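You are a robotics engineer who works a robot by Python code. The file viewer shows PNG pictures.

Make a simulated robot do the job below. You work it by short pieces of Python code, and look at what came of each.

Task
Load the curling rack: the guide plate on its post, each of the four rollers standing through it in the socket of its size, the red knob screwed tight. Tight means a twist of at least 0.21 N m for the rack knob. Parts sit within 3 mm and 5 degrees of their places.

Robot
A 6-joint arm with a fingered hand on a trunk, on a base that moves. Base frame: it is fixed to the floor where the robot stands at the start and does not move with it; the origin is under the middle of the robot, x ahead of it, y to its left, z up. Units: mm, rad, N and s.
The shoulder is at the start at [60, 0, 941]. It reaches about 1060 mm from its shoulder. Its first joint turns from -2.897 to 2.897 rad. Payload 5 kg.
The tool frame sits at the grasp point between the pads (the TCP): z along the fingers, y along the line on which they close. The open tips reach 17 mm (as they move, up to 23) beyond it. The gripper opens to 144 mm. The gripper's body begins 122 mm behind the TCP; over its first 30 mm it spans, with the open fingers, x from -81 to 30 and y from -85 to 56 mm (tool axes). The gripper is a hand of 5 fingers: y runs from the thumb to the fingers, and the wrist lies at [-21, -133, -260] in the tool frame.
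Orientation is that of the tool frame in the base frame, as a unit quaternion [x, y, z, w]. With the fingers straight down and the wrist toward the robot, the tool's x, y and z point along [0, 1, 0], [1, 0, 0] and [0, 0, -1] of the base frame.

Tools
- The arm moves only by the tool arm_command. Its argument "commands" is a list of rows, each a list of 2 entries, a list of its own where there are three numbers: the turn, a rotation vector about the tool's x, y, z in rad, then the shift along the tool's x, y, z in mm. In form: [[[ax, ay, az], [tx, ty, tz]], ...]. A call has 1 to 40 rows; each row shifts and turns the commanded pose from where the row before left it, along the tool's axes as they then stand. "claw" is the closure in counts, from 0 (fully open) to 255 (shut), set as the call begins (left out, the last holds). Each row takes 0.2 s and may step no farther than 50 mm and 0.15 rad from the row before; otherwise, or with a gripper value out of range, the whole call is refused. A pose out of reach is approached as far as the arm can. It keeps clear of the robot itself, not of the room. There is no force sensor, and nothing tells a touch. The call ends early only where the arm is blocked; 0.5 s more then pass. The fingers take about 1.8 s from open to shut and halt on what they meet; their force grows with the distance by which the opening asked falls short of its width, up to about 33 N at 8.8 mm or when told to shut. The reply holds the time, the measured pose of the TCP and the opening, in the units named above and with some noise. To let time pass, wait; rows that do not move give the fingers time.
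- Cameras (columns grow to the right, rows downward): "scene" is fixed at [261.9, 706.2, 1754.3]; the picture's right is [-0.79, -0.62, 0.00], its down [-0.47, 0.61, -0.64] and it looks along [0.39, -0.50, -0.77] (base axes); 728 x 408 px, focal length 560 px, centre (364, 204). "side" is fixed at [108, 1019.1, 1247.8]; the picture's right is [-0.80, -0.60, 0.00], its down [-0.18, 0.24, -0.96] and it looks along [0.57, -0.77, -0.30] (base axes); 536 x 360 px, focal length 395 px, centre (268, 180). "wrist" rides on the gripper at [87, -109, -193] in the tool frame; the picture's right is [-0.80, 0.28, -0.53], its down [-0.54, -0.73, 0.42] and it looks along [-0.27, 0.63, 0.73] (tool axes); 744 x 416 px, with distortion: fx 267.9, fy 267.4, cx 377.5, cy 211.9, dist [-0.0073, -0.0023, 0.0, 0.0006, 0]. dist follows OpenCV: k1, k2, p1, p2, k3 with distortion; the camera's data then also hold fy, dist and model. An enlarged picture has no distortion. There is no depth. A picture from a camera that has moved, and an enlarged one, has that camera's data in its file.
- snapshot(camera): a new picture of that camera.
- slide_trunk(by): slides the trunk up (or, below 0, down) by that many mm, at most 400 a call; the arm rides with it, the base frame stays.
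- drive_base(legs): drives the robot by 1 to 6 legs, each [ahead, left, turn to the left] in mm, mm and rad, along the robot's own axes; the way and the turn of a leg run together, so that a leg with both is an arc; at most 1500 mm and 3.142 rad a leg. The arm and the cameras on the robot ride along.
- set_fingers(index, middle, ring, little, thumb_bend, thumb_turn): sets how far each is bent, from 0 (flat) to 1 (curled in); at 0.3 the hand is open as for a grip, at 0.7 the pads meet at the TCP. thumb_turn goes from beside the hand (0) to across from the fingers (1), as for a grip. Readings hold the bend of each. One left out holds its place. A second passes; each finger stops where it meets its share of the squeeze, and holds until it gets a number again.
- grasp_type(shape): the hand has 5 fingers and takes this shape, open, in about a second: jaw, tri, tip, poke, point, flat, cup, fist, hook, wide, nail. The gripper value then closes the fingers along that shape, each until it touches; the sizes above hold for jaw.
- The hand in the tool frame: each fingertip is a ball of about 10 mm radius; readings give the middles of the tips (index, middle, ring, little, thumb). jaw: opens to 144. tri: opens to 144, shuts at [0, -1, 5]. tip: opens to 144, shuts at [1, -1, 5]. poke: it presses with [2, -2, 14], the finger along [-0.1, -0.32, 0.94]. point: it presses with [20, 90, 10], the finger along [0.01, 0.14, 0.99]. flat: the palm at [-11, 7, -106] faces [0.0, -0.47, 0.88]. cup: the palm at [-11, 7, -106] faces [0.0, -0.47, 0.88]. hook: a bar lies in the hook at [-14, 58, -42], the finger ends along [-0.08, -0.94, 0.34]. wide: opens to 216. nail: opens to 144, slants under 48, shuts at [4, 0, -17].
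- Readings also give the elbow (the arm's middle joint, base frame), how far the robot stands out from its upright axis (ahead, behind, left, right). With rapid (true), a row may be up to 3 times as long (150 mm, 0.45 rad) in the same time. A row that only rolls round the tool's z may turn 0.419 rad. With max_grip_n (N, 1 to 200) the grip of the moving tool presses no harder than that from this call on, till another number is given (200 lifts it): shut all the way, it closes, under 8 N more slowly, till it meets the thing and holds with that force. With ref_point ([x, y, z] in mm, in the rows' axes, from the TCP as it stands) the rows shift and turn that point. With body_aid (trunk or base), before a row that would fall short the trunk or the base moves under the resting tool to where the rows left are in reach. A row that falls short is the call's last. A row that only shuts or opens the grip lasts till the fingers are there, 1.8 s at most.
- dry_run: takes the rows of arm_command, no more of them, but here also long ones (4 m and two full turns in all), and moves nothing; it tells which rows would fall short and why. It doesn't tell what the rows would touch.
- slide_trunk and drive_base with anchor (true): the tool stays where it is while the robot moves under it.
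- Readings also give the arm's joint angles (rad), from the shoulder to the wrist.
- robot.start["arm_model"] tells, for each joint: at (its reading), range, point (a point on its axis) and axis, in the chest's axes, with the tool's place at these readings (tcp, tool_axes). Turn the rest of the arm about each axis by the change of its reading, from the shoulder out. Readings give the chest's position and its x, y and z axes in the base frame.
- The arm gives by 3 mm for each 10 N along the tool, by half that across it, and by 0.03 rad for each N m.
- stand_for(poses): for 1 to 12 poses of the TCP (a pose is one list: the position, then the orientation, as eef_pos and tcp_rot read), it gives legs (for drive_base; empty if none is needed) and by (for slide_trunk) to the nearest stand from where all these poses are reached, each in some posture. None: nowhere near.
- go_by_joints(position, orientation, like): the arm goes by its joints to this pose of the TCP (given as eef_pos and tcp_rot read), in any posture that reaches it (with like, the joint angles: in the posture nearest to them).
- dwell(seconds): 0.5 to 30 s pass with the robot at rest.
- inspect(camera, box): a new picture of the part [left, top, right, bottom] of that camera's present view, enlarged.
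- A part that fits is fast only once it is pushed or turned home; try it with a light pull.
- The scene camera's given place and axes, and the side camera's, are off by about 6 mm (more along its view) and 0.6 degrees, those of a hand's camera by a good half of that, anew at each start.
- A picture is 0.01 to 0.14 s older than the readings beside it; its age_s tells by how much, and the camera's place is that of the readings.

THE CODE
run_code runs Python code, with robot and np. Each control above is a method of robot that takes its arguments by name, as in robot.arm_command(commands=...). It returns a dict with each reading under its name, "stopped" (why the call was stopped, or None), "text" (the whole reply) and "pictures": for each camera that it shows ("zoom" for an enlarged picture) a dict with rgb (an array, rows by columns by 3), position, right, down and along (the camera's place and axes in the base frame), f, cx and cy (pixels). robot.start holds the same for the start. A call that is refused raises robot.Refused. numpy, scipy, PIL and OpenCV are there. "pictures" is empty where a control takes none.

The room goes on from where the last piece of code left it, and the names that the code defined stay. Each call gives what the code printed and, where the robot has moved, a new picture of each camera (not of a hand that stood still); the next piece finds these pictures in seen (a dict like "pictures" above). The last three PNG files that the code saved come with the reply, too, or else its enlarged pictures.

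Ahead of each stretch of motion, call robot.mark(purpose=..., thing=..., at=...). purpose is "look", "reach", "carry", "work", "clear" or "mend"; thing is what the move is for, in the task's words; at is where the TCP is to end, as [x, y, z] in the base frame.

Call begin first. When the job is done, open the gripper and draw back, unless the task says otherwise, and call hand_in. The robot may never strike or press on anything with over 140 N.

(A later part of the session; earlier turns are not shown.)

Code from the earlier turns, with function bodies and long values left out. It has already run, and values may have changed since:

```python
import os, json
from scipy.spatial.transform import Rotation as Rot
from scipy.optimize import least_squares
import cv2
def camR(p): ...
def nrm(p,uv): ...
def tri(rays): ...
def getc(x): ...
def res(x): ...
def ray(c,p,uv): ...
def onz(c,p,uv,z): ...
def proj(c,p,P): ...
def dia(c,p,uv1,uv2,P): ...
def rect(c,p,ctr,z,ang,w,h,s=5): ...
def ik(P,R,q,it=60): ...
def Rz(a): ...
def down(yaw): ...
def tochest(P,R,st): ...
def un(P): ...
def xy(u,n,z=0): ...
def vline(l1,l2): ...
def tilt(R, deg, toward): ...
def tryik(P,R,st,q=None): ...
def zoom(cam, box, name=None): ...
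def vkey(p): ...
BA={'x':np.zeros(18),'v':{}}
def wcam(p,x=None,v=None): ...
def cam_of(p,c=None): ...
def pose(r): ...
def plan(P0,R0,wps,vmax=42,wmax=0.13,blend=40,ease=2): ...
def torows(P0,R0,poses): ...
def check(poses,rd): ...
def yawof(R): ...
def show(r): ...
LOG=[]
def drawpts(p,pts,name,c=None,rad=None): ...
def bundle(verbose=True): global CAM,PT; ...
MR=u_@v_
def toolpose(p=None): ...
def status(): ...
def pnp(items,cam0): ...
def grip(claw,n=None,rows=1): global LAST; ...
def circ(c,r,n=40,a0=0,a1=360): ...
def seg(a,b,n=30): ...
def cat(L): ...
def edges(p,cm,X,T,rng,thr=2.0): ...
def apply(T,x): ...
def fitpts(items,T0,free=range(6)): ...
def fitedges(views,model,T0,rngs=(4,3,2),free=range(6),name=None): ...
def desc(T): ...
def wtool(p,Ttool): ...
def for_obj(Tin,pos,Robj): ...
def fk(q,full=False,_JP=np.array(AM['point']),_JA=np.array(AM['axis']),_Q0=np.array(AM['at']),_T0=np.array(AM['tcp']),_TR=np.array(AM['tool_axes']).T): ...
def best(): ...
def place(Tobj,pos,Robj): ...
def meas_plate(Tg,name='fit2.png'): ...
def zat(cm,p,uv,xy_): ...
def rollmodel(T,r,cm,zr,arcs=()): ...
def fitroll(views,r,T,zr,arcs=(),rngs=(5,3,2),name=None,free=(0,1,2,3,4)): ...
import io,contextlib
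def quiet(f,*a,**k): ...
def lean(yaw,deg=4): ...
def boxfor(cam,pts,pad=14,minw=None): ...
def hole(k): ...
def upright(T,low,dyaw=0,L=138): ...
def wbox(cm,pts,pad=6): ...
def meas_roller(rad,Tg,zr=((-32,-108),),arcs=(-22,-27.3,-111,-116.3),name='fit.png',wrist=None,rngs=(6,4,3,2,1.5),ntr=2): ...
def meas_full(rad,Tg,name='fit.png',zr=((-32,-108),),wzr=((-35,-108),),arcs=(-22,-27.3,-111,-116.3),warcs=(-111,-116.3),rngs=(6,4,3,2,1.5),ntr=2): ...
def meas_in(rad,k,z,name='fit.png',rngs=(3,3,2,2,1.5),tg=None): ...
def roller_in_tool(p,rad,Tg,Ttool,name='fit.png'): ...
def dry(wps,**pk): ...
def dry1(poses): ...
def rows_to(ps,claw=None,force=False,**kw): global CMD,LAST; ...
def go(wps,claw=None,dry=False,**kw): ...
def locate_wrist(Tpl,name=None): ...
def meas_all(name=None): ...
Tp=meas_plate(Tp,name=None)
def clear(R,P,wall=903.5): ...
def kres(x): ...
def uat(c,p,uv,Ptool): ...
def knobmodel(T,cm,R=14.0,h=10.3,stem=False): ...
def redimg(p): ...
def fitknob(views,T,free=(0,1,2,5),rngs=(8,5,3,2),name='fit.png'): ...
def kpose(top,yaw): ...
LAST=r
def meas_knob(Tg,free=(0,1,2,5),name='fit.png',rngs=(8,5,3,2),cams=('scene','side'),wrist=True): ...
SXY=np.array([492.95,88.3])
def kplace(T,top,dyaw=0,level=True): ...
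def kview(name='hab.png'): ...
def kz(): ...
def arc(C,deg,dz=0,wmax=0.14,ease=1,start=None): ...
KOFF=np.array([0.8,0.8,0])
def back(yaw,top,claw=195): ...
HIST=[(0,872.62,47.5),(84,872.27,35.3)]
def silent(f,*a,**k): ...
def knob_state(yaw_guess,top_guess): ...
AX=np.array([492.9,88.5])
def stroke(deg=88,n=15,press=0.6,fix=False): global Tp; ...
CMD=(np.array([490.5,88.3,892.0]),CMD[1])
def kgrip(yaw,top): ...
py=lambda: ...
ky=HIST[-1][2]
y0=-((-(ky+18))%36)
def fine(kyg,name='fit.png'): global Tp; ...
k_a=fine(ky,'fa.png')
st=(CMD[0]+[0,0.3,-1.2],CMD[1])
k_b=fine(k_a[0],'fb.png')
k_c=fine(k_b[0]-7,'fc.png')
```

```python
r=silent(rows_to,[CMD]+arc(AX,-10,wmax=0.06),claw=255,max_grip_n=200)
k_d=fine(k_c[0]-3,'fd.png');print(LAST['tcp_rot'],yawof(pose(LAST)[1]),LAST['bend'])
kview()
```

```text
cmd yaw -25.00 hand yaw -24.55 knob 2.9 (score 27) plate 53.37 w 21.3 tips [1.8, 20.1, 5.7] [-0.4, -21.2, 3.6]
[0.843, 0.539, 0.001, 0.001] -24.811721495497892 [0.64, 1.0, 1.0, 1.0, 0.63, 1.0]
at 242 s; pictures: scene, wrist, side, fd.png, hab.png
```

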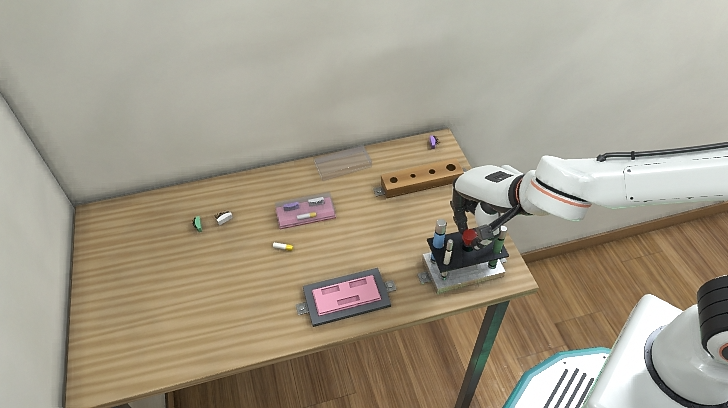

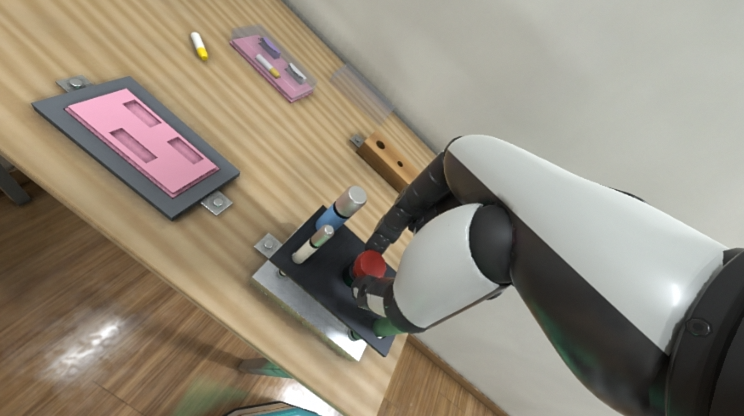

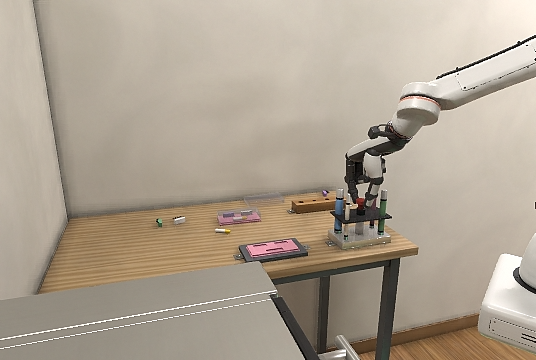

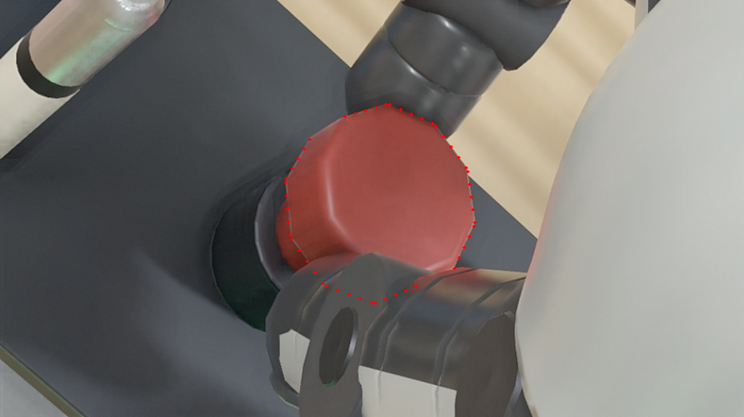

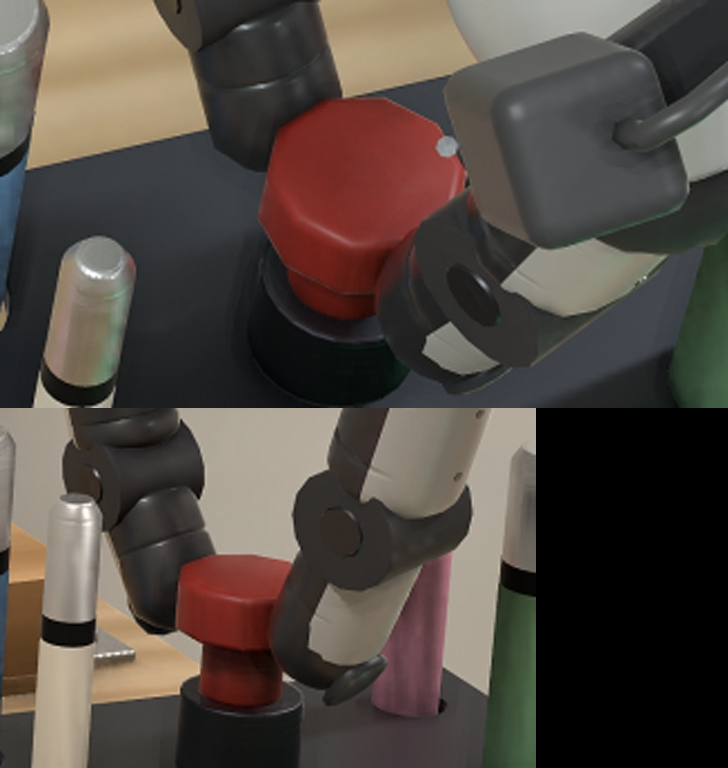

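```python
KS=[k_d]
for i in range(2):
    r=silent(rows_to,arc(AX,-13,wmax=0.07))
    KS.append(fine(KS[-1][0]-8,'f%d.png'%i));print(yawof(pose(LAST)[1]))
    if KS[-2][0]-KS[-1][0]<4: break
```

```text
cmd yaw -38.00 hand yaw -37.49 knob -11.9 (score 27) plate 53.37 w 21.6 tips [2.1, 20.9, 5.2] [0.2, -21.0, 2.9]
-37.79275751110227
cmd yaw -51.00 hand yaw -50.40 knob -24.1 (score 26) plate 53.37 w 21.6 tips [2.1, 20.9, 5.2] [0.7, -20.7, 3.2]
-50.84683523866393
at 244 s; pictures: scene, wrist, side, f0.png, f1.png
```

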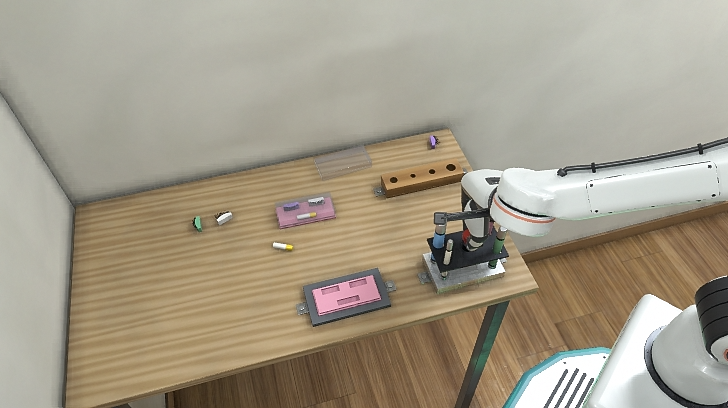

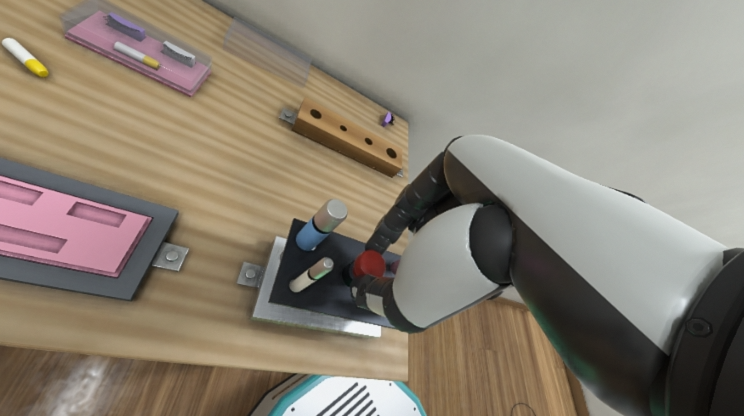

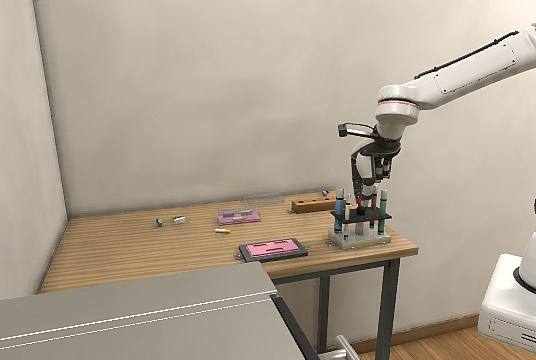

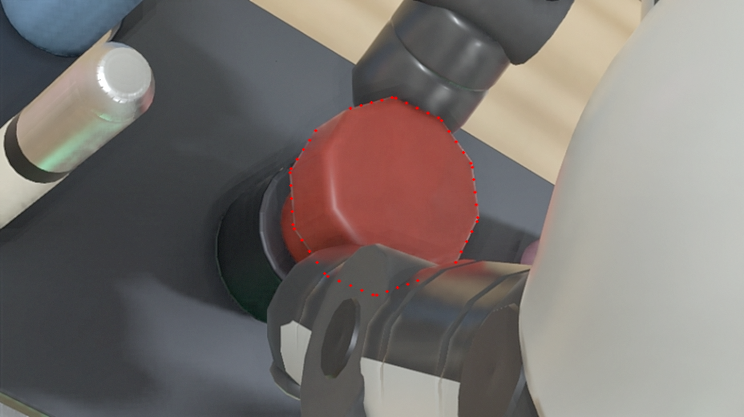

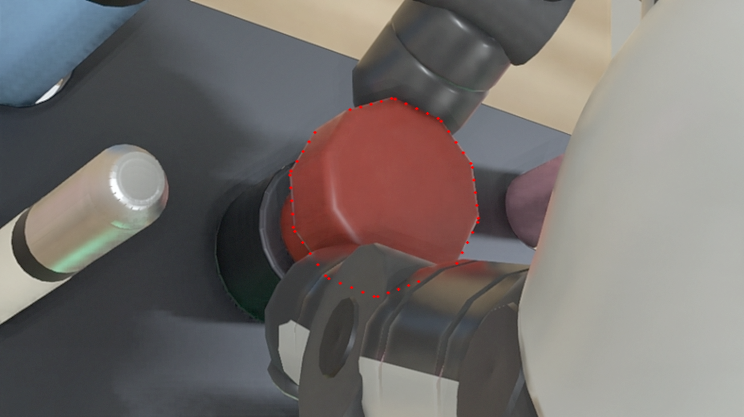

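```python
Tp2=meas_plate(Tp,name='fit2.png')
RA2=meas_all()
```

```text
edge fit: n 389 inl 313 med 0.43
fixed pos [492.59  88.11 852.41] yaw 53.08 tilt(x,y deg) [-0.01  0.03] rel [ 0.   -0.42 55.09]
green [444.41  59.18] top [444.37  59.65 920.83] tilt [0.06 0.06] low [444.22  59.49 782.83]
white [505.18 143.59] top [505.81 143.16 920.88] tilt [ 0.28 -0.04] low [505.13 143.25 782.88]
pink [480.12  33.47] top [479.62  33.   920.64] tilt [-0.07 -0.35] low [479.79  33.85 782.64]
blue [540.89 117.88] top [541.84 117.36 920.76] tilt [ 0.19 -0.19] low [541.39 117.82 782.76]
at 244 s; pictures: fit2.png
```

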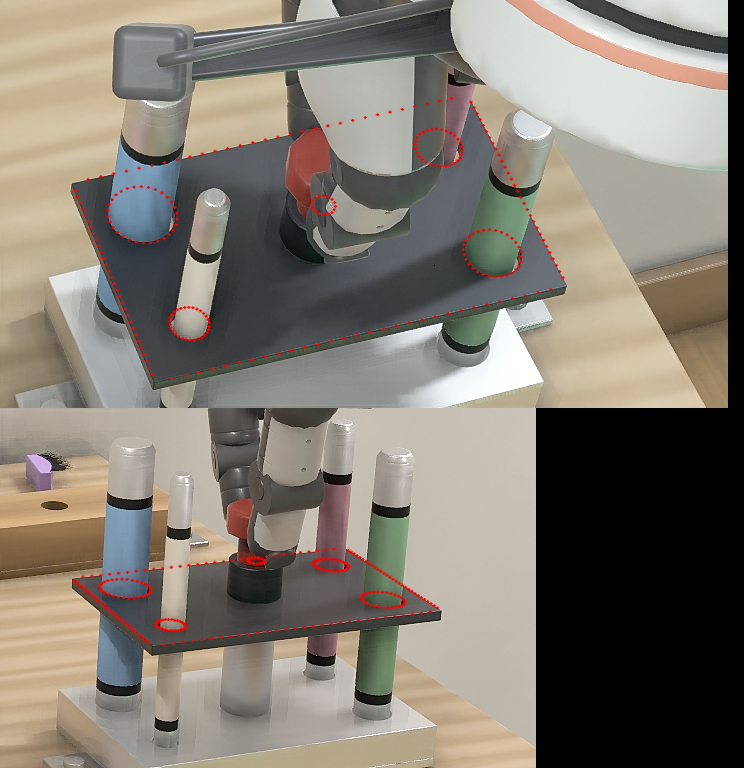

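```python
Tp=Tp2
for i in range(2):
    r=silent(rows_to,arc(AX,-14,wmax=0.08))
    KS.append(fine(KS[-1][0]-10,'f%d.png'%i));print(yawof(pose(LAST)[1]))
    if KS[-2][0]-KS[-1][0]<4: break
Tp2=meas_plate(Tp,name=None);kview()
```

```text
cmd yaw -65.00 hand yaw -64.27 knob -37.7 (score 24) plate 53.08 w 21.5 tips [2.1, 20.9, 5.2] [0.7, -20.7, 3.2]
-64.56942961156948
cmd yaw -79.00 hand yaw -78.21 knob -50.8 (score 21) plate 53.08 w 21.5 tips [2.1, 20.9, 5.2] [-0.2, -21.7, 2.8]
-78.63572849261948
edge fit: n 347 inl 295 med 0.4
fixed pos [492.53  88.16 852.5 ] yaw 53.15 tilt(x,y deg) [-0.15 -0.05] rel [-0.06 -0.37 55.18]
at 247 s; pictures: scene, wrist, side, f0.png, f1.png, hab.png
```

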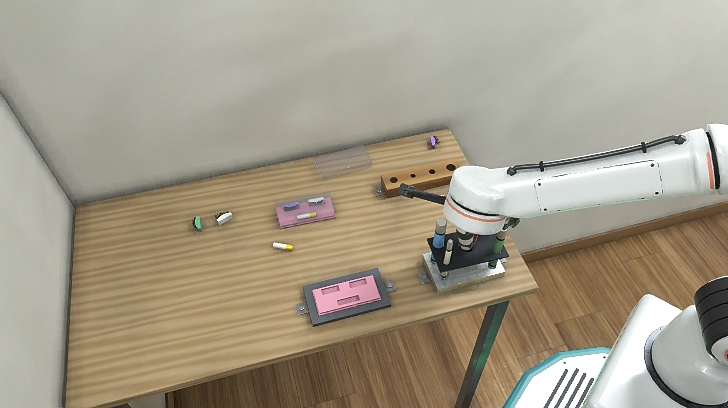

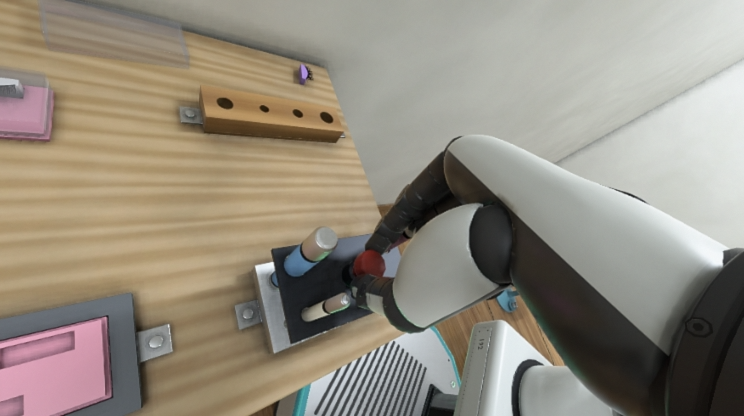

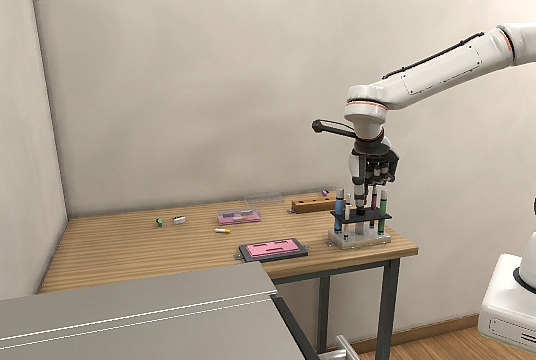

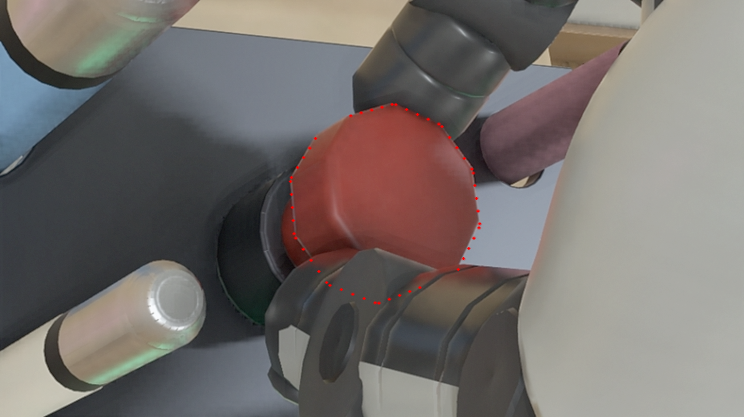

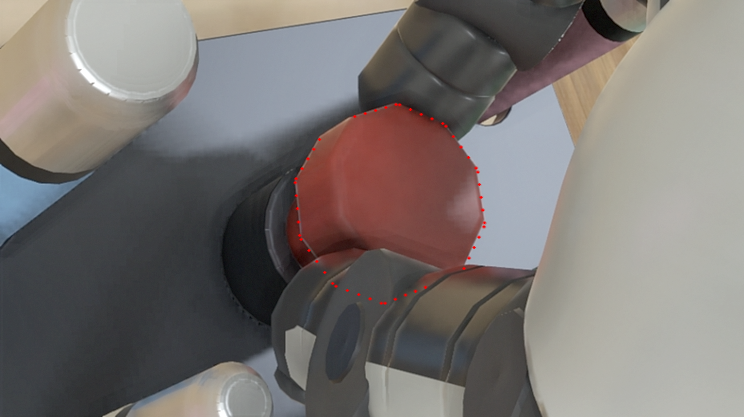

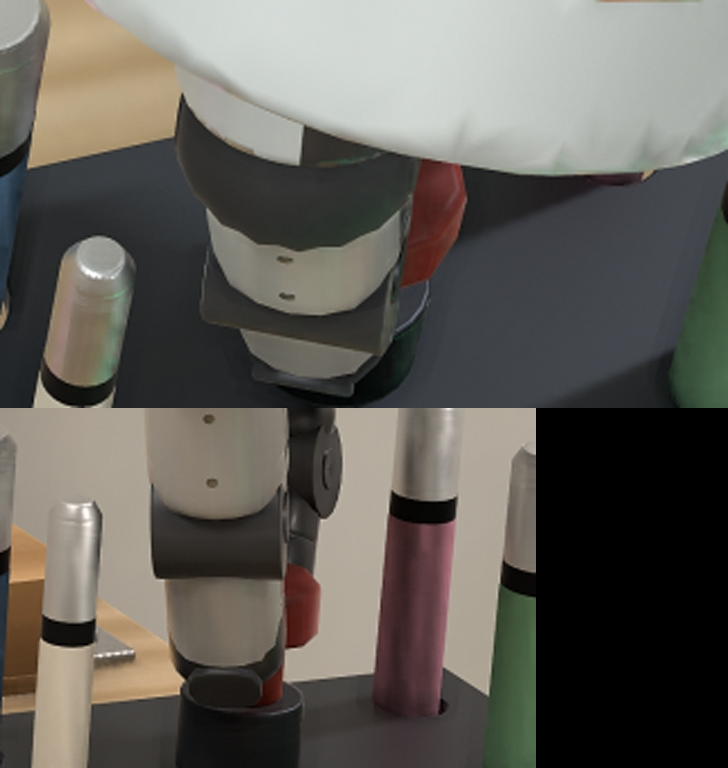

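```python
print([(round(yawof(c[1])),round(yawof(pose(rd)[1])-yawof(c[1]),2)) for c,rd in LOG[-46:]])
def grabw():
    return [zoom('wrist',b) for b in([0,40,300,210],[0,240,300,410],[150,50,420,200],[220,230,350,360])]
def relpose(A,B):
    """motion of the wrist camera between two picture sets, from table and rack features"""
    cw=wtool(None,CMD);items=[]
    for a_,b_,z in zip(A[:3],B[:3],(776.4,776.4,776.4)):
        g1=cv2.cvtColor(a_['rgb'],cv2.COLOR_RGB2GRAY);g2=cv2.cvtColor(b_['rgb'],cv2.COLOR_RGB2GRAY)
        g1=cv2.GaussianBlur(g1,(0,0),1);g2=cv2.GaussianBlur(g2,(0,0),1)
        p=cv2.goodFeaturesToTrack(g1,80,0.02,12);q,st,_=cv2.calcOpticalFlowPyrLK(g1,g2,p,None,winSize=(21,21),maxLevel=3)
        for u,v,s in zip(p[:,0],q[:,0],st[:,0]):
            if not s: continue
            X=onz(cw,a_,u,z);w=un(X)
            loc=CMD[1].T@(X-CMD[0]);full=nrm(a_,u)*267.9+[377.5,211.9]
            if 0<w[0]<900 and 0<w[1]<470 and not(full[0]>335 and full[1]>130) and np.linalg.norm(X[:2]-SXY)>130: items.append((b_,v,X))
    def res(x):
        dR=Rot.from_rotvec(x[3:]).as_matrix();cm=(CMD[0]+x[:3]+dR@(cw[0]-CMD[0]),dR@cw[1])
        return np.concatenate([proj(cm,p,P)[0]-uv for p,uv,P in items])
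    s=least_squares(res,np.zeros(6),x_scale=[1,1,1,.003,.003,.003],loss='soft_l1',f_scale=0.3)
    sd=np.sqrt(np.diag(np.linalg.inv(s.jac.T@s.jac)))*0.2
    print('n',len(items),'med',np.median(np.abs(s.fun)).round(2),'shift',s.x[:3],'turn deg',np.degrees(s.x[3:]).round(3).tolist(),'sd',np.degrees(sd[3:]).round(3).tolist());return s.x
A_=grabw()
grip(195)
B_=grabw();relpose(A_,B_);k_e=fine(KS[-1][0],'f1.png')
```

```text
[(0, np.float64(-0.29)), (0, np.float64(-0.29)), (0, np.float64(-0.29)), (0, np.float64(-0.29)), (0, np.float64(-0.37)), (-85, np.float64(-0.05)), (0, np.float64(0.32)), (-86, np.float64(-0.22)), (0, np.float64(0.0)), (-86, np.float64(0.13)), (0, np.float64(0.08)), (-86, np.float64(0.01)), (0, np.float64(0.08)), (-88, np.float64(-0.28)), (0, np.float64(0.0)), (-88, np.float64(0.18)), (0, np.float64(0.16)), (-88, np.float64(0.06)), (0, np.float64(0.08)), (-88, np.float64(0.18)), (0, np.float64(0.16)), (-88, np.float64(-0.17)), (0, np.float64(-0.24)), (-88, np.float64(-0.28)), (0, np.float64(0.32)), (-88, np.float64(-0.17)), (0, np.float64(0.32)), (-88, np.float64(-0.05)), (0, np.float64(-0.0)), (-88, np.float64(0.18)), (0, np.float64(-0.16)), (-88, np.float64(-0.28)), (0, np.float64(0.08)), (-88, np.float64(-0.17)), (0, np.float64(-0.16)), (-80, np.float64(-0.13)), (0, np.float64(0.0)), (-80, np.float64(-0.48)), (0, np.float64(0.08)), (0, np.float64(0.0)), (-15, np.float64(0.21)), (-25, np.float64(0.19)), (-38, np.float64(0.21)), (-51, np.float64(0.15)), (-65, np.float64(0.43)), (-79, np.float64(0.36))]
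t 248.4 stopped None P [491.7  88.2 895.2] yaw -78.98 z [-0.0018, -0.0022, -1.0] w 33.9 q [-0.496, 0.061, 0.0, 1.944, -1.131, 1.679, 1.562]
  tips [[-0.1, 27.6, 6.1], [-12.2, -5.8, -69.7], [-35.5, -9.8, -82.0], [-52.1, -11.2, -90.6], [0.3, -29.1, 5.6]] bend [0.59, 0.94, 0.97, 0.97, 0.61, 1.0]
n 104 med 0.2 shift [0.66 0.53 0.51] turn deg [0.121, 0.102, -0.528] sd [0.012, 0.018, 0.004]
cmd yaw -79.00 hand yaw -78.69 knob -49.7 (score 26) plate 53.08 w 33.9 tips [-0.1, 27.6, 6.1] [0.3, -29.1, 5.6]
at 248 s; pictures: scene, wrist, side, f1.png
```

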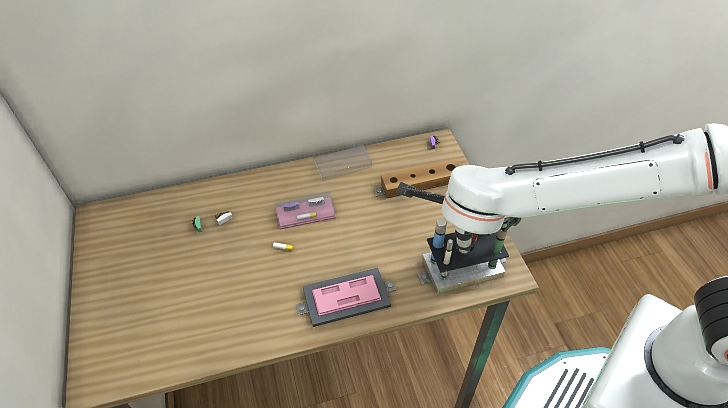

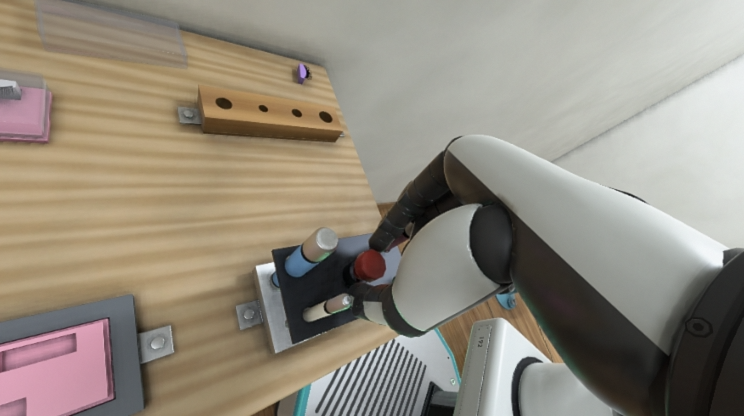

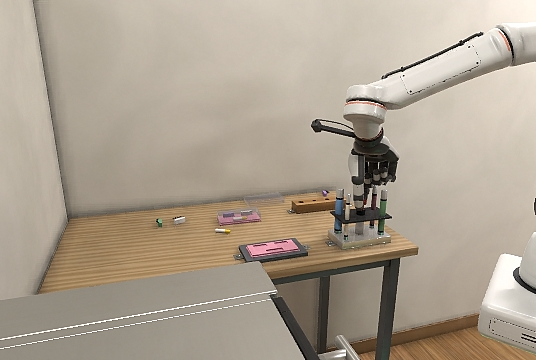

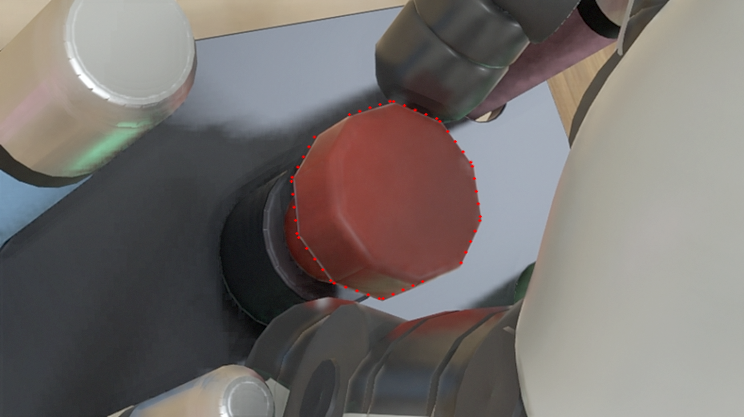

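```python
r=silent(rows_to,arc(AX,47))
k0=fine(k_e[0],None)
r=silent(rows_to,[CMD],claw=255,max_grip_n=200)
k1_=fine(k0[0],None)
r=silent(rows_to,arc(AX,-20,wmax=0.07))
k2_=fine(k1_[0]-10,'f0.png');print(yawof(pose(LAST)[1]))
Tp2=meas_plate(Tp,name=None)
```

```text
cmd yaw -32.00 hand yaw -32.00 knob -50.3 (score 23) plate 53.08 w 33.5 tips [-0.4, 27.0, 5.8] [0.0, -27.9, 4.9]
cmd yaw -32.00 hand yaw -32.23 knob -53.2 (score 19) plate 53.08 w 20.1 tips [1.0, 20.6, 5.4] [0.1, -20.9, 4.1]
cmd yaw -52.00 hand yaw -50.89 knob -51.5 (score 25) plate 53.08 w 19.5 tips [3.1, 20.3, 6.3] [-5.6, -20.6, 3.6]
-51.93369898054169
edge fit: n 369 inl 308 med 0.44
fixed pos [492.51  88.15 852.49] yaw 53.16 tilt(x,y deg) [-0.13 -0.01] rel [-0.07 -0.38 55.17]
at 254 s; pictures: scene, wrist, side, f0.png
```

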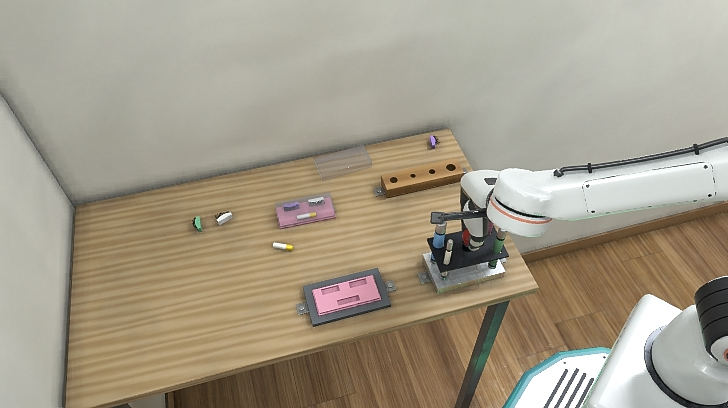

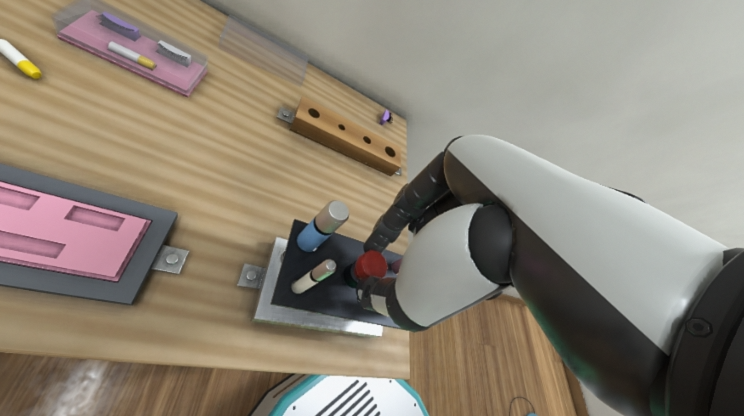

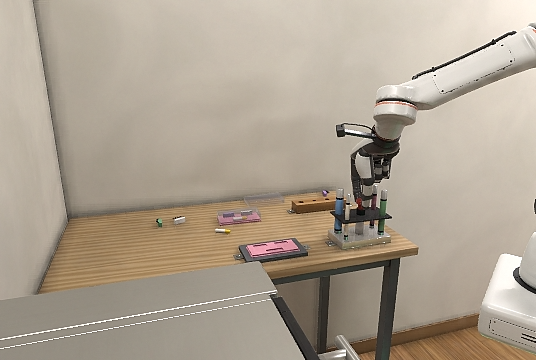

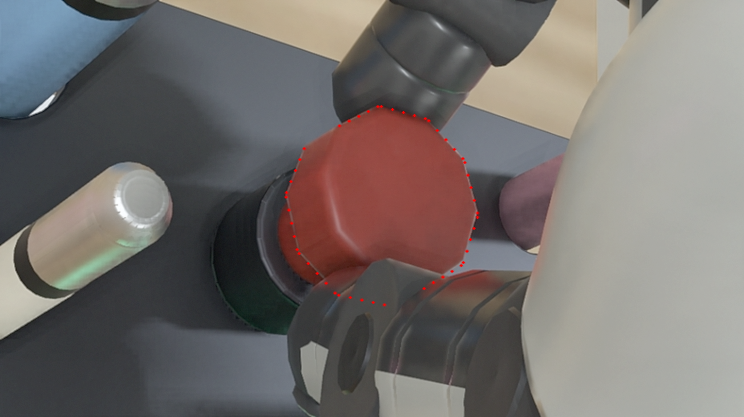

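```python
r=robot.dwell(seconds=1.0);LAST=r;show(r)
k3_=fine(k2_[0],'f0.png')
A_=grabw()
grip(195)
B_=grabw();relpose(A_,B_);k4_=fine(k3_[0],'f1.png')
```

```text
t 254.8 stopped None P [492.5  87.1 893.3] yaw -51.57 z [-0.0012, -0.0025, -1.0] w 19.5 q [-0.478, -0.112, 0.0, 2.133, -1.091, 1.307, 1.349]
  tips [[4.2, 19.5, 6.0], [-11.8, -3.2, -83.0], [-34.5, -5.9, -93.0], [-52.3, -8.4, -100.0], [-4.5, -21.0, 3.8]] bend [0.64, 1.0, 1.0, 1.0, 0.64, 1.0]
cmd yaw -52.00 hand yaw -51.32 knob -53.1 (score 27) plate 53.08 w 19.5 tips [4.2, 19.5, 6.0] [-4.5, -21.0, 3.8]
t 256.3 stopped None P [492.1  87.  894.4] yaw -52.08 z [-0.0006, -0.0044, -1.0] w 34.0 q [-0.478, -0.108, 0.0, 2.129, -1.091, 1.312, 1.353]
  tips [[0.6, 26.7, 6.2], [-12.4, -6.2, -67.8], [-34.7, -10.1, -80.3], [-52.0, -10.4, -91.9], [0.2, -28.3, 4.4]] bend [0.59, 0.93, 0.96, 0.98, 0.6, 1.0]
n 113 med 0.23 shift [ 0.29 -0.08 -0.19] turn deg [0.046, 0.038, -0.443] sd [0.012, 0.018, 0.005]
cmd yaw -52.00 hand yaw -51.88 knob -49.1 (score 30) plate 53.08 w 34.0 tips [0.6, 26.7, 6.2] [0.2, -28.3, 4.4]
at 256 s; pictures: scene, wrist, side, f0.png, f1.png
```

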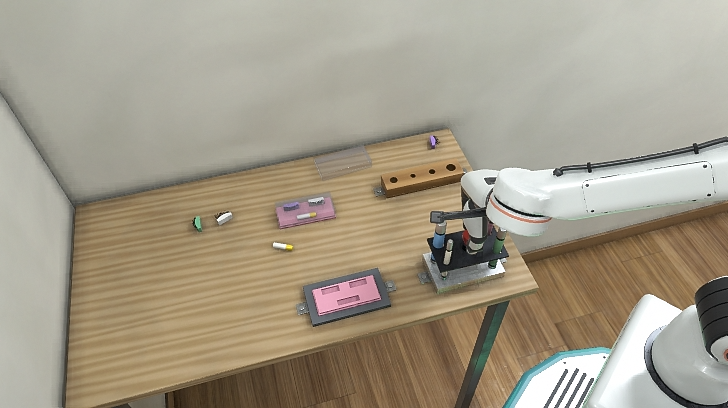

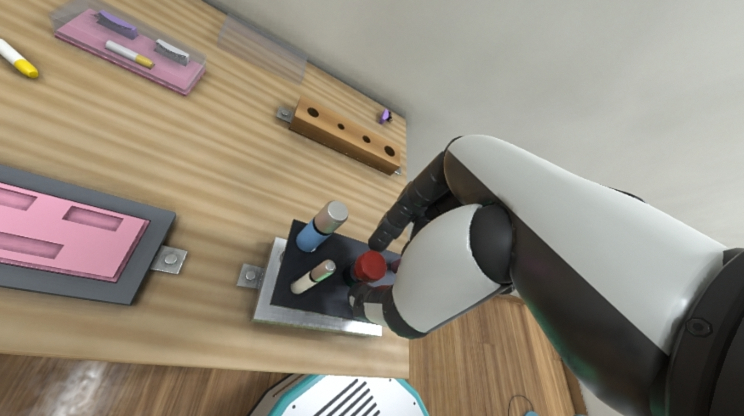

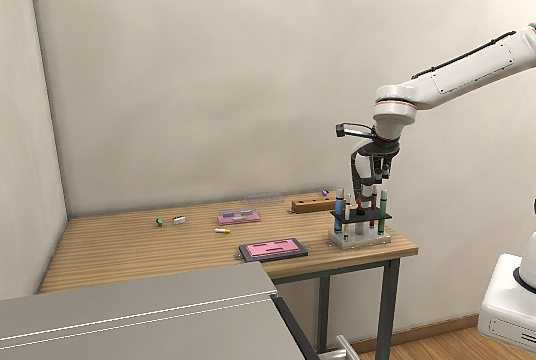

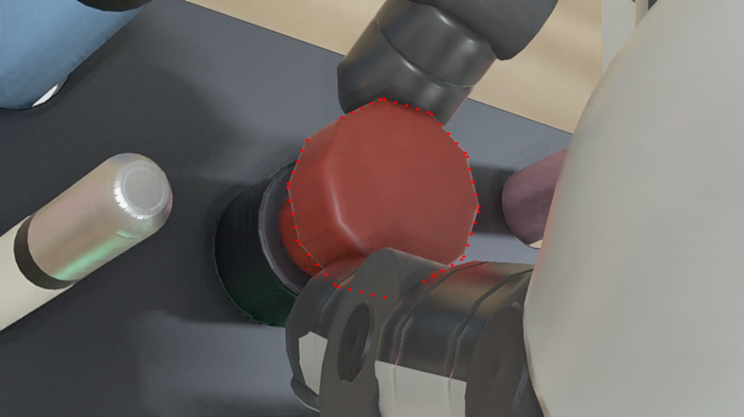

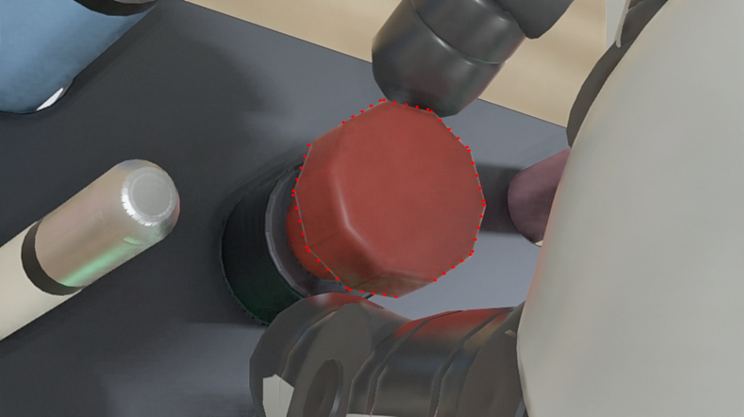

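```python
r=silent(rows_to,arc(AX,11))
r=silent(rows_to,[CMD]*3,claw=255,max_grip_n=200)
k5=fine(-50,None)
A=arc(AX,-14,wmax=0.05);ps=[(P+R@[-2.0*min(1,(i+1)/3),0,0],R) for i,(P,R) in enumerate(A)]
r=silent(rows_to,ps)
k6=fine(k5[0]-5,'f0.png');print(yawof(pose(LAST)[1]))
```

```text
cmd yaw -41.00 hand yaw -41.33 knob -51.4 (score 27) plate 53.08 w 22.5 tips [1.8, 20.4, 5.4] [0.8, -21.1, 3.3]
cmd yaw -55.00 hand yaw -54.58 knob -53.9 (score 25) plate 53.08 w 21.8 tips [2.7, 18.9, 5.2] [-3.1, -20.9, 3.1]
-54.72494309242421
at 261 s; pictures: scene, wrist, side, f0.png
```

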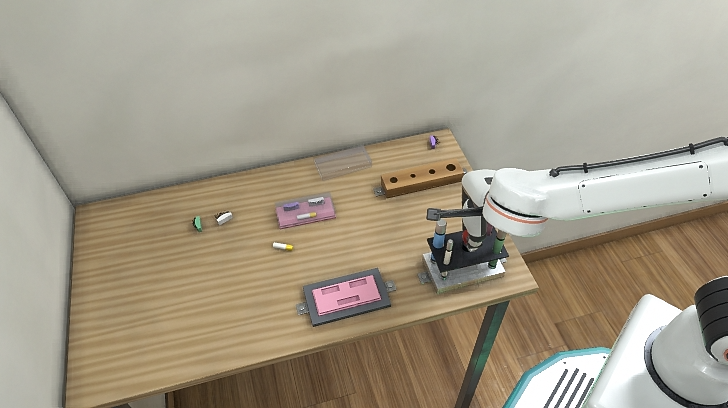

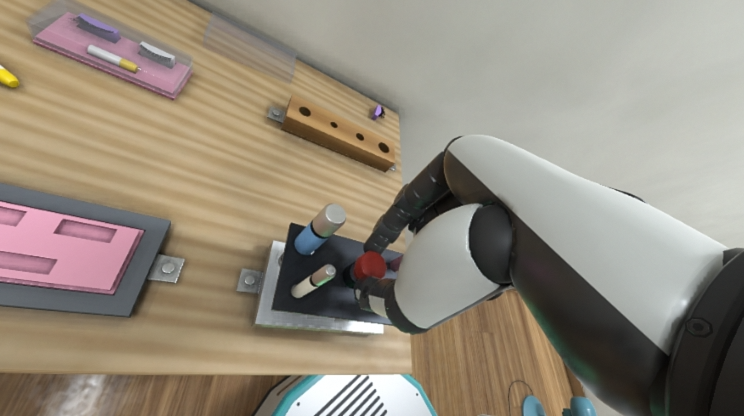

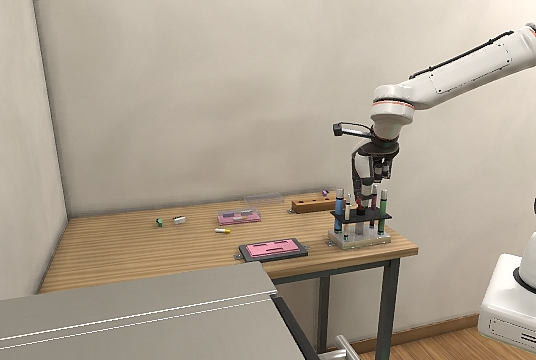

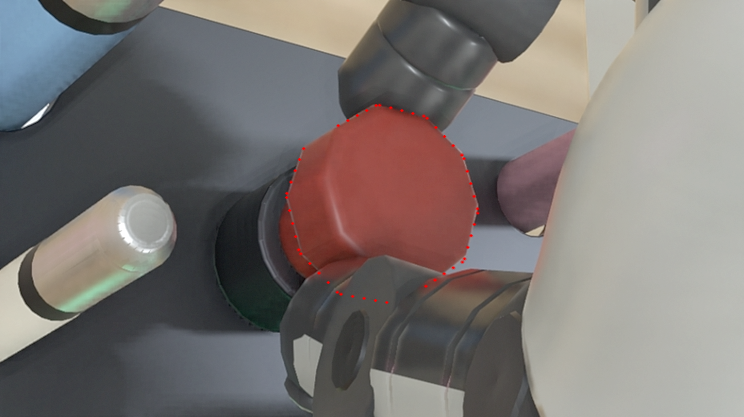

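```python
r=silent(rows_to,arc(AX,-9,wmax=0.05))
k7=fine(k6[0]-4,'f0.png');print(yawof(pose(LAST)[1]))
```

```text
cmd yaw -64.00 hand yaw -62.84 knob -61.3 (score 24) plate 53.08 w 20.7 tips [2.7, 18.9, 5.2] [-2.5, -21.8, 2.8]
-63.28960003587259
at 262 s; pictures: scene, wrist, side, f0.png
```

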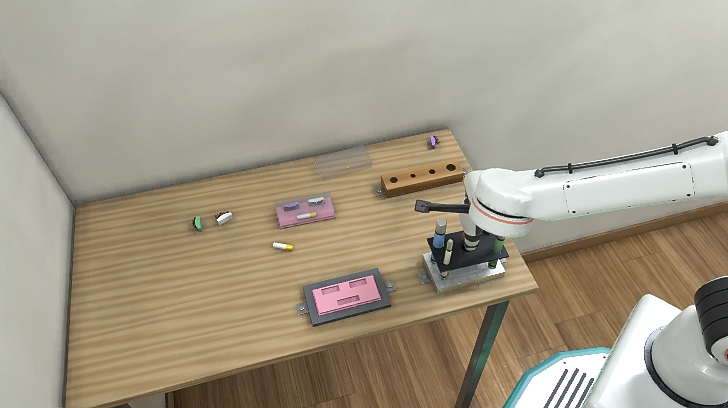

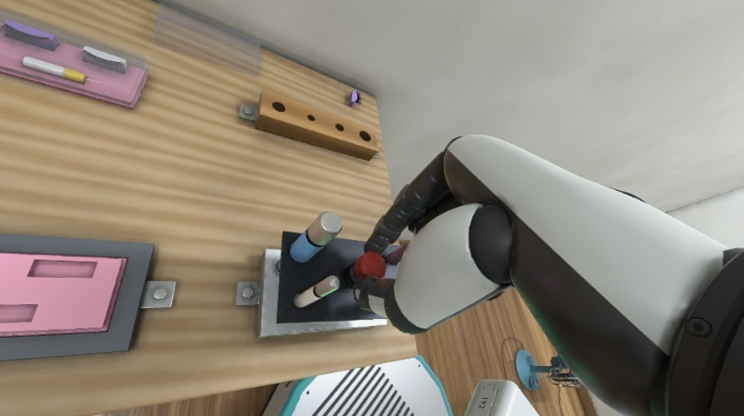

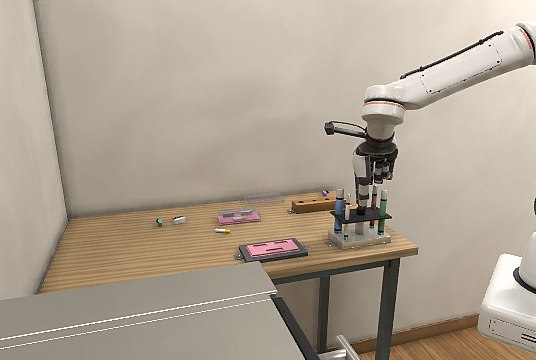

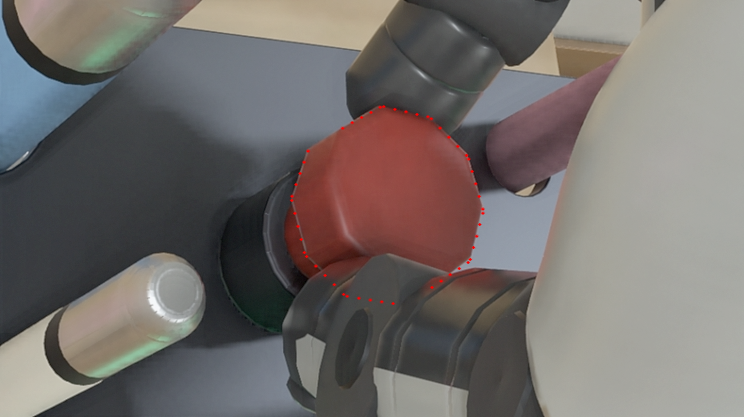

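```python
A_=grabw()
robot.mark(purpose='clear',thing='red knob',at=[455,75,1010])
grip(195)
B_=grabw();x=relpose(A_,B_);print('twist N m',-x[5]/0.03);k8=fine(k7[0],'f1.png')
```

```text
t 263.6 stopped None P [490.8  86.1 893.5] yaw -63.87 z [0.0024, -0.0015, -1.0] w 33.3 q [-0.492, -0.038, 0.0, 2.056, -1.115, 1.473, 1.456]
  tips [[0.8, 27.0, 5.6], [-11.9, -4.6, -69.4], [-35.0, -9.4, -81.8], [-52.5, -11.4, -88.9], [-1.2, -27.9, 4.5]] bend [0.6, 0.94, 0.97, 0.97, 0.61, 1.0]
n 104 med 0.25 shift [-1.04 -0.51 -0.9 ] turn deg [-0.02, 0.217, -0.516] sd [0.014, 0.021, 0.005]
twist N m 0.30044988607274226
cmd yaw -64.00 hand yaw -63.54 knob -58.5 (score 26) plate 53.08 w 33.3 tips [0.8, 27.0, 5.6] [-1.2, -27.9, 4.5]
at 264 s; pictures: scene, wrist, side, f1.png
```

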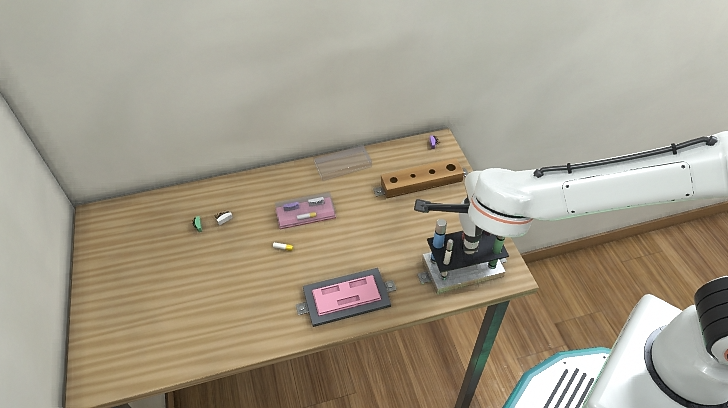

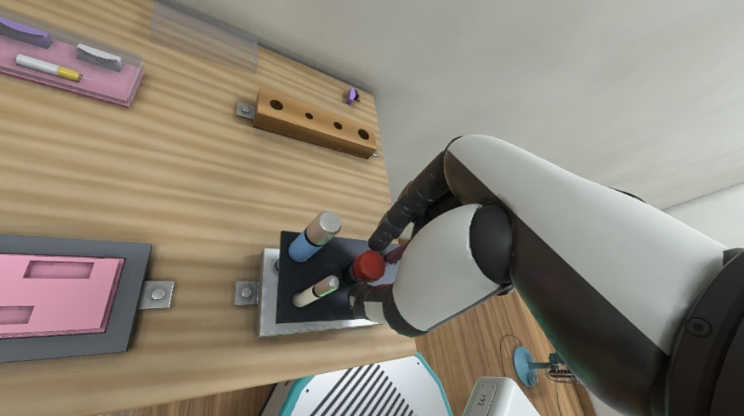

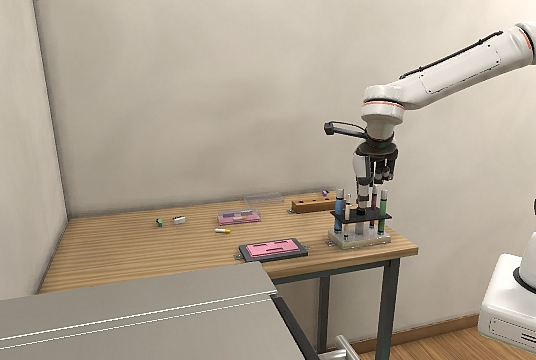

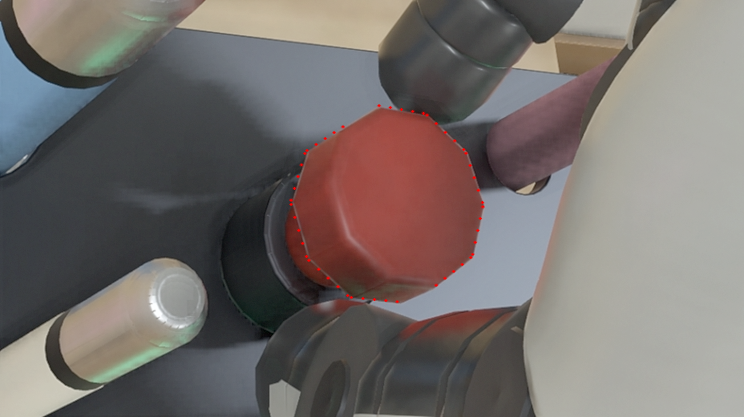

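```python
end=(np.array([470,-20,1090.]),down(-45))
robot.mark(purpose='clear',thing='red knob',at=end[0].tolist())
up=(CMD[0]+[0,0,85],CMD[1])
go([up,end],vmax=30,blend=20,dry=True)
r=go([up],vmax=24,ease=1)
r=go([end],vmax=26,ease=2,claw=0)
RA3=meas_all();Tp=meas_plate(Tp,name=None);kz()
f1=zoom('side',[315,175,405,255],'end_side.png');f2=zoom('scene',[410,205,530,300],'end_scene.png');f3=zoom('scene',[0,100,560,408],'end_all.png')
```

```text
rows 11 ik err 0.01 max dq 0.12 q end [-0.18 -0.37  0.    1.88 -0.99  1.52  0.59] q4 range 1.88 2.04
every row is in reach
fingertips at the last pose, as now bent (base frame): [[490.0, -40.0, 1084.0], [459.0, -27.0, 1160.0], [439.0, -40.0, 1172.0], [426.0, -50.0, 1179.0], [450.0, -2.0, 1085.0]]
rows 5 ik err 0.0 max dq 0.06 q end [-0.5  -0.1   0.    1.91 -1.17  1.69  1.24] q4 range 1.91 2.04
t 265.0 stopped None P [489.2  88.  978.1] yaw -63.76 z [0.0024, -0.0015, -1.0] w 32.7 q [-0.496, -0.103, 0.0, 1.913, -1.168, 1.686, 1.239]
  tips [[0.0, 26.3, 6.1], [-12.2, -5.1, -66.8], [-34.8, -10.1, -78.3], [-51.3, -12.7, -87.2], [0.0, -27.9, 4.7]] bend [0.6, 0.93, 0.95, 0.96, 0.61, 1.0]
  err [-1.1  -0.12 -0.59] [-0.09 -0.14  0.24]
rows 9 ik err 0.0 max dq 0.1 q end [-0.18 -0.37  0.    1.88 -0.99  1.52  0.59] q4 range 1.88 1.92
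t 267.1 stopped None P [ 468.4  -20.7 1090.5] yaw -44.97 z [-0.0034, 0.0029, -1.0] w 137.5 q [-0.176, -0.37, 0.0, 1.874, -0.986, 1.525, 0.583]
  tips [[-0.2, 80.9, 3.7], [-11.7, -4.7, -65.4], [-34.8, -10.1, -78.3], [-51.3, -12.7, -87.2], [0.3, -83.5, 3.8]] bend [0.31, 0.93, 0.95, 0.96, 0.31, 0.97]
  err [-1.6 -0.7  0.5] [0.17 0.19 0.03]
green [444.41  59.18] top [444.26  59.87 920.86] tilt [0.04 0.13] low [444.17  59.57 782.86]
white [505.18 143.59] top [505.83 143.   920.85] tilt [ 0.28 -0.1 ] low [505.14 143.23 782.85]
pink [480.12  33.47] top [479.9   33.25 920.72] tilt [ 0.11 -0.27] low [479.63  33.9  782.73]
blue [540.89 117.88] top [541.64 117.34 920.75] tilt [ 0.08 -0.16] low [541.46 117.71 782.75]
edge fit: n 398 inl 346 med 0.37
fixed pos [492.5   88.12 852.5 ] yaw 52.86 tilt(x,y deg) [ 0.04 -0.15] rel [-0.08 -0.41 55.18]
knob top 892.64 bottom 868.67
at 269 s; pictures: scene, wrist, side, end_side.png, end_scene.png, end_all.png
```

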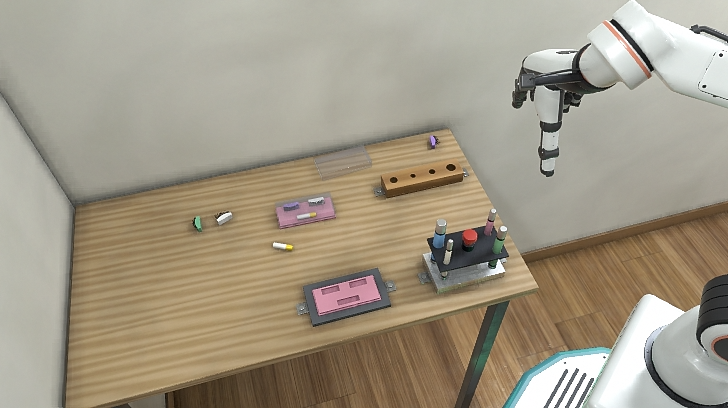

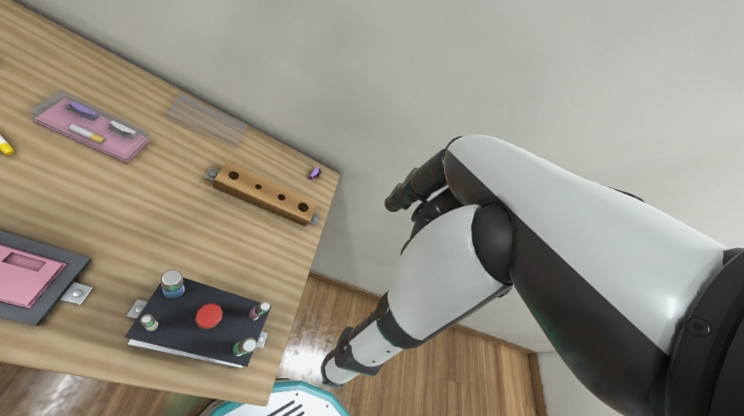

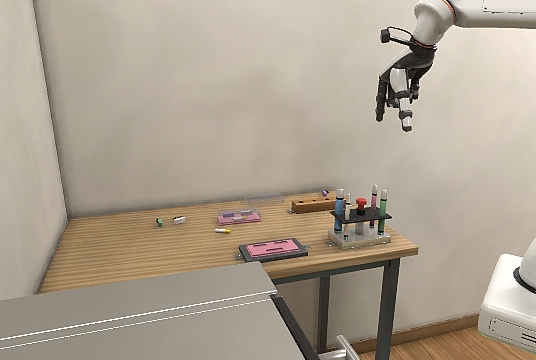

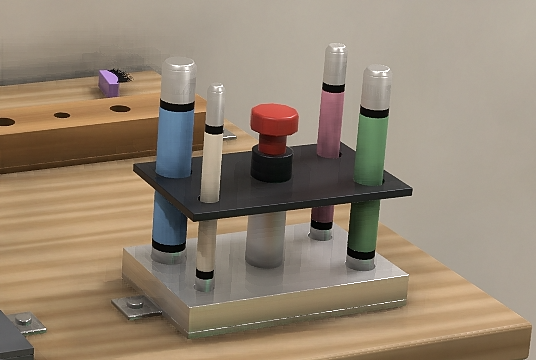

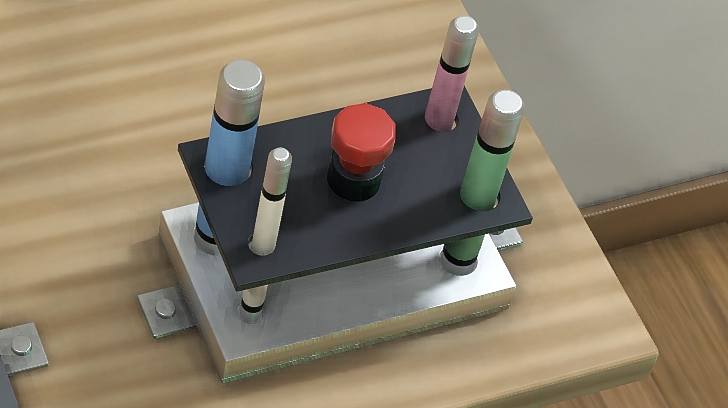

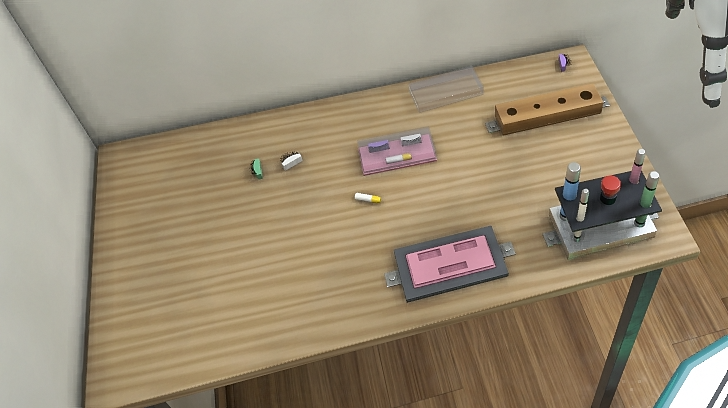

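Request:
hand_in()

```text
Handed in.
```

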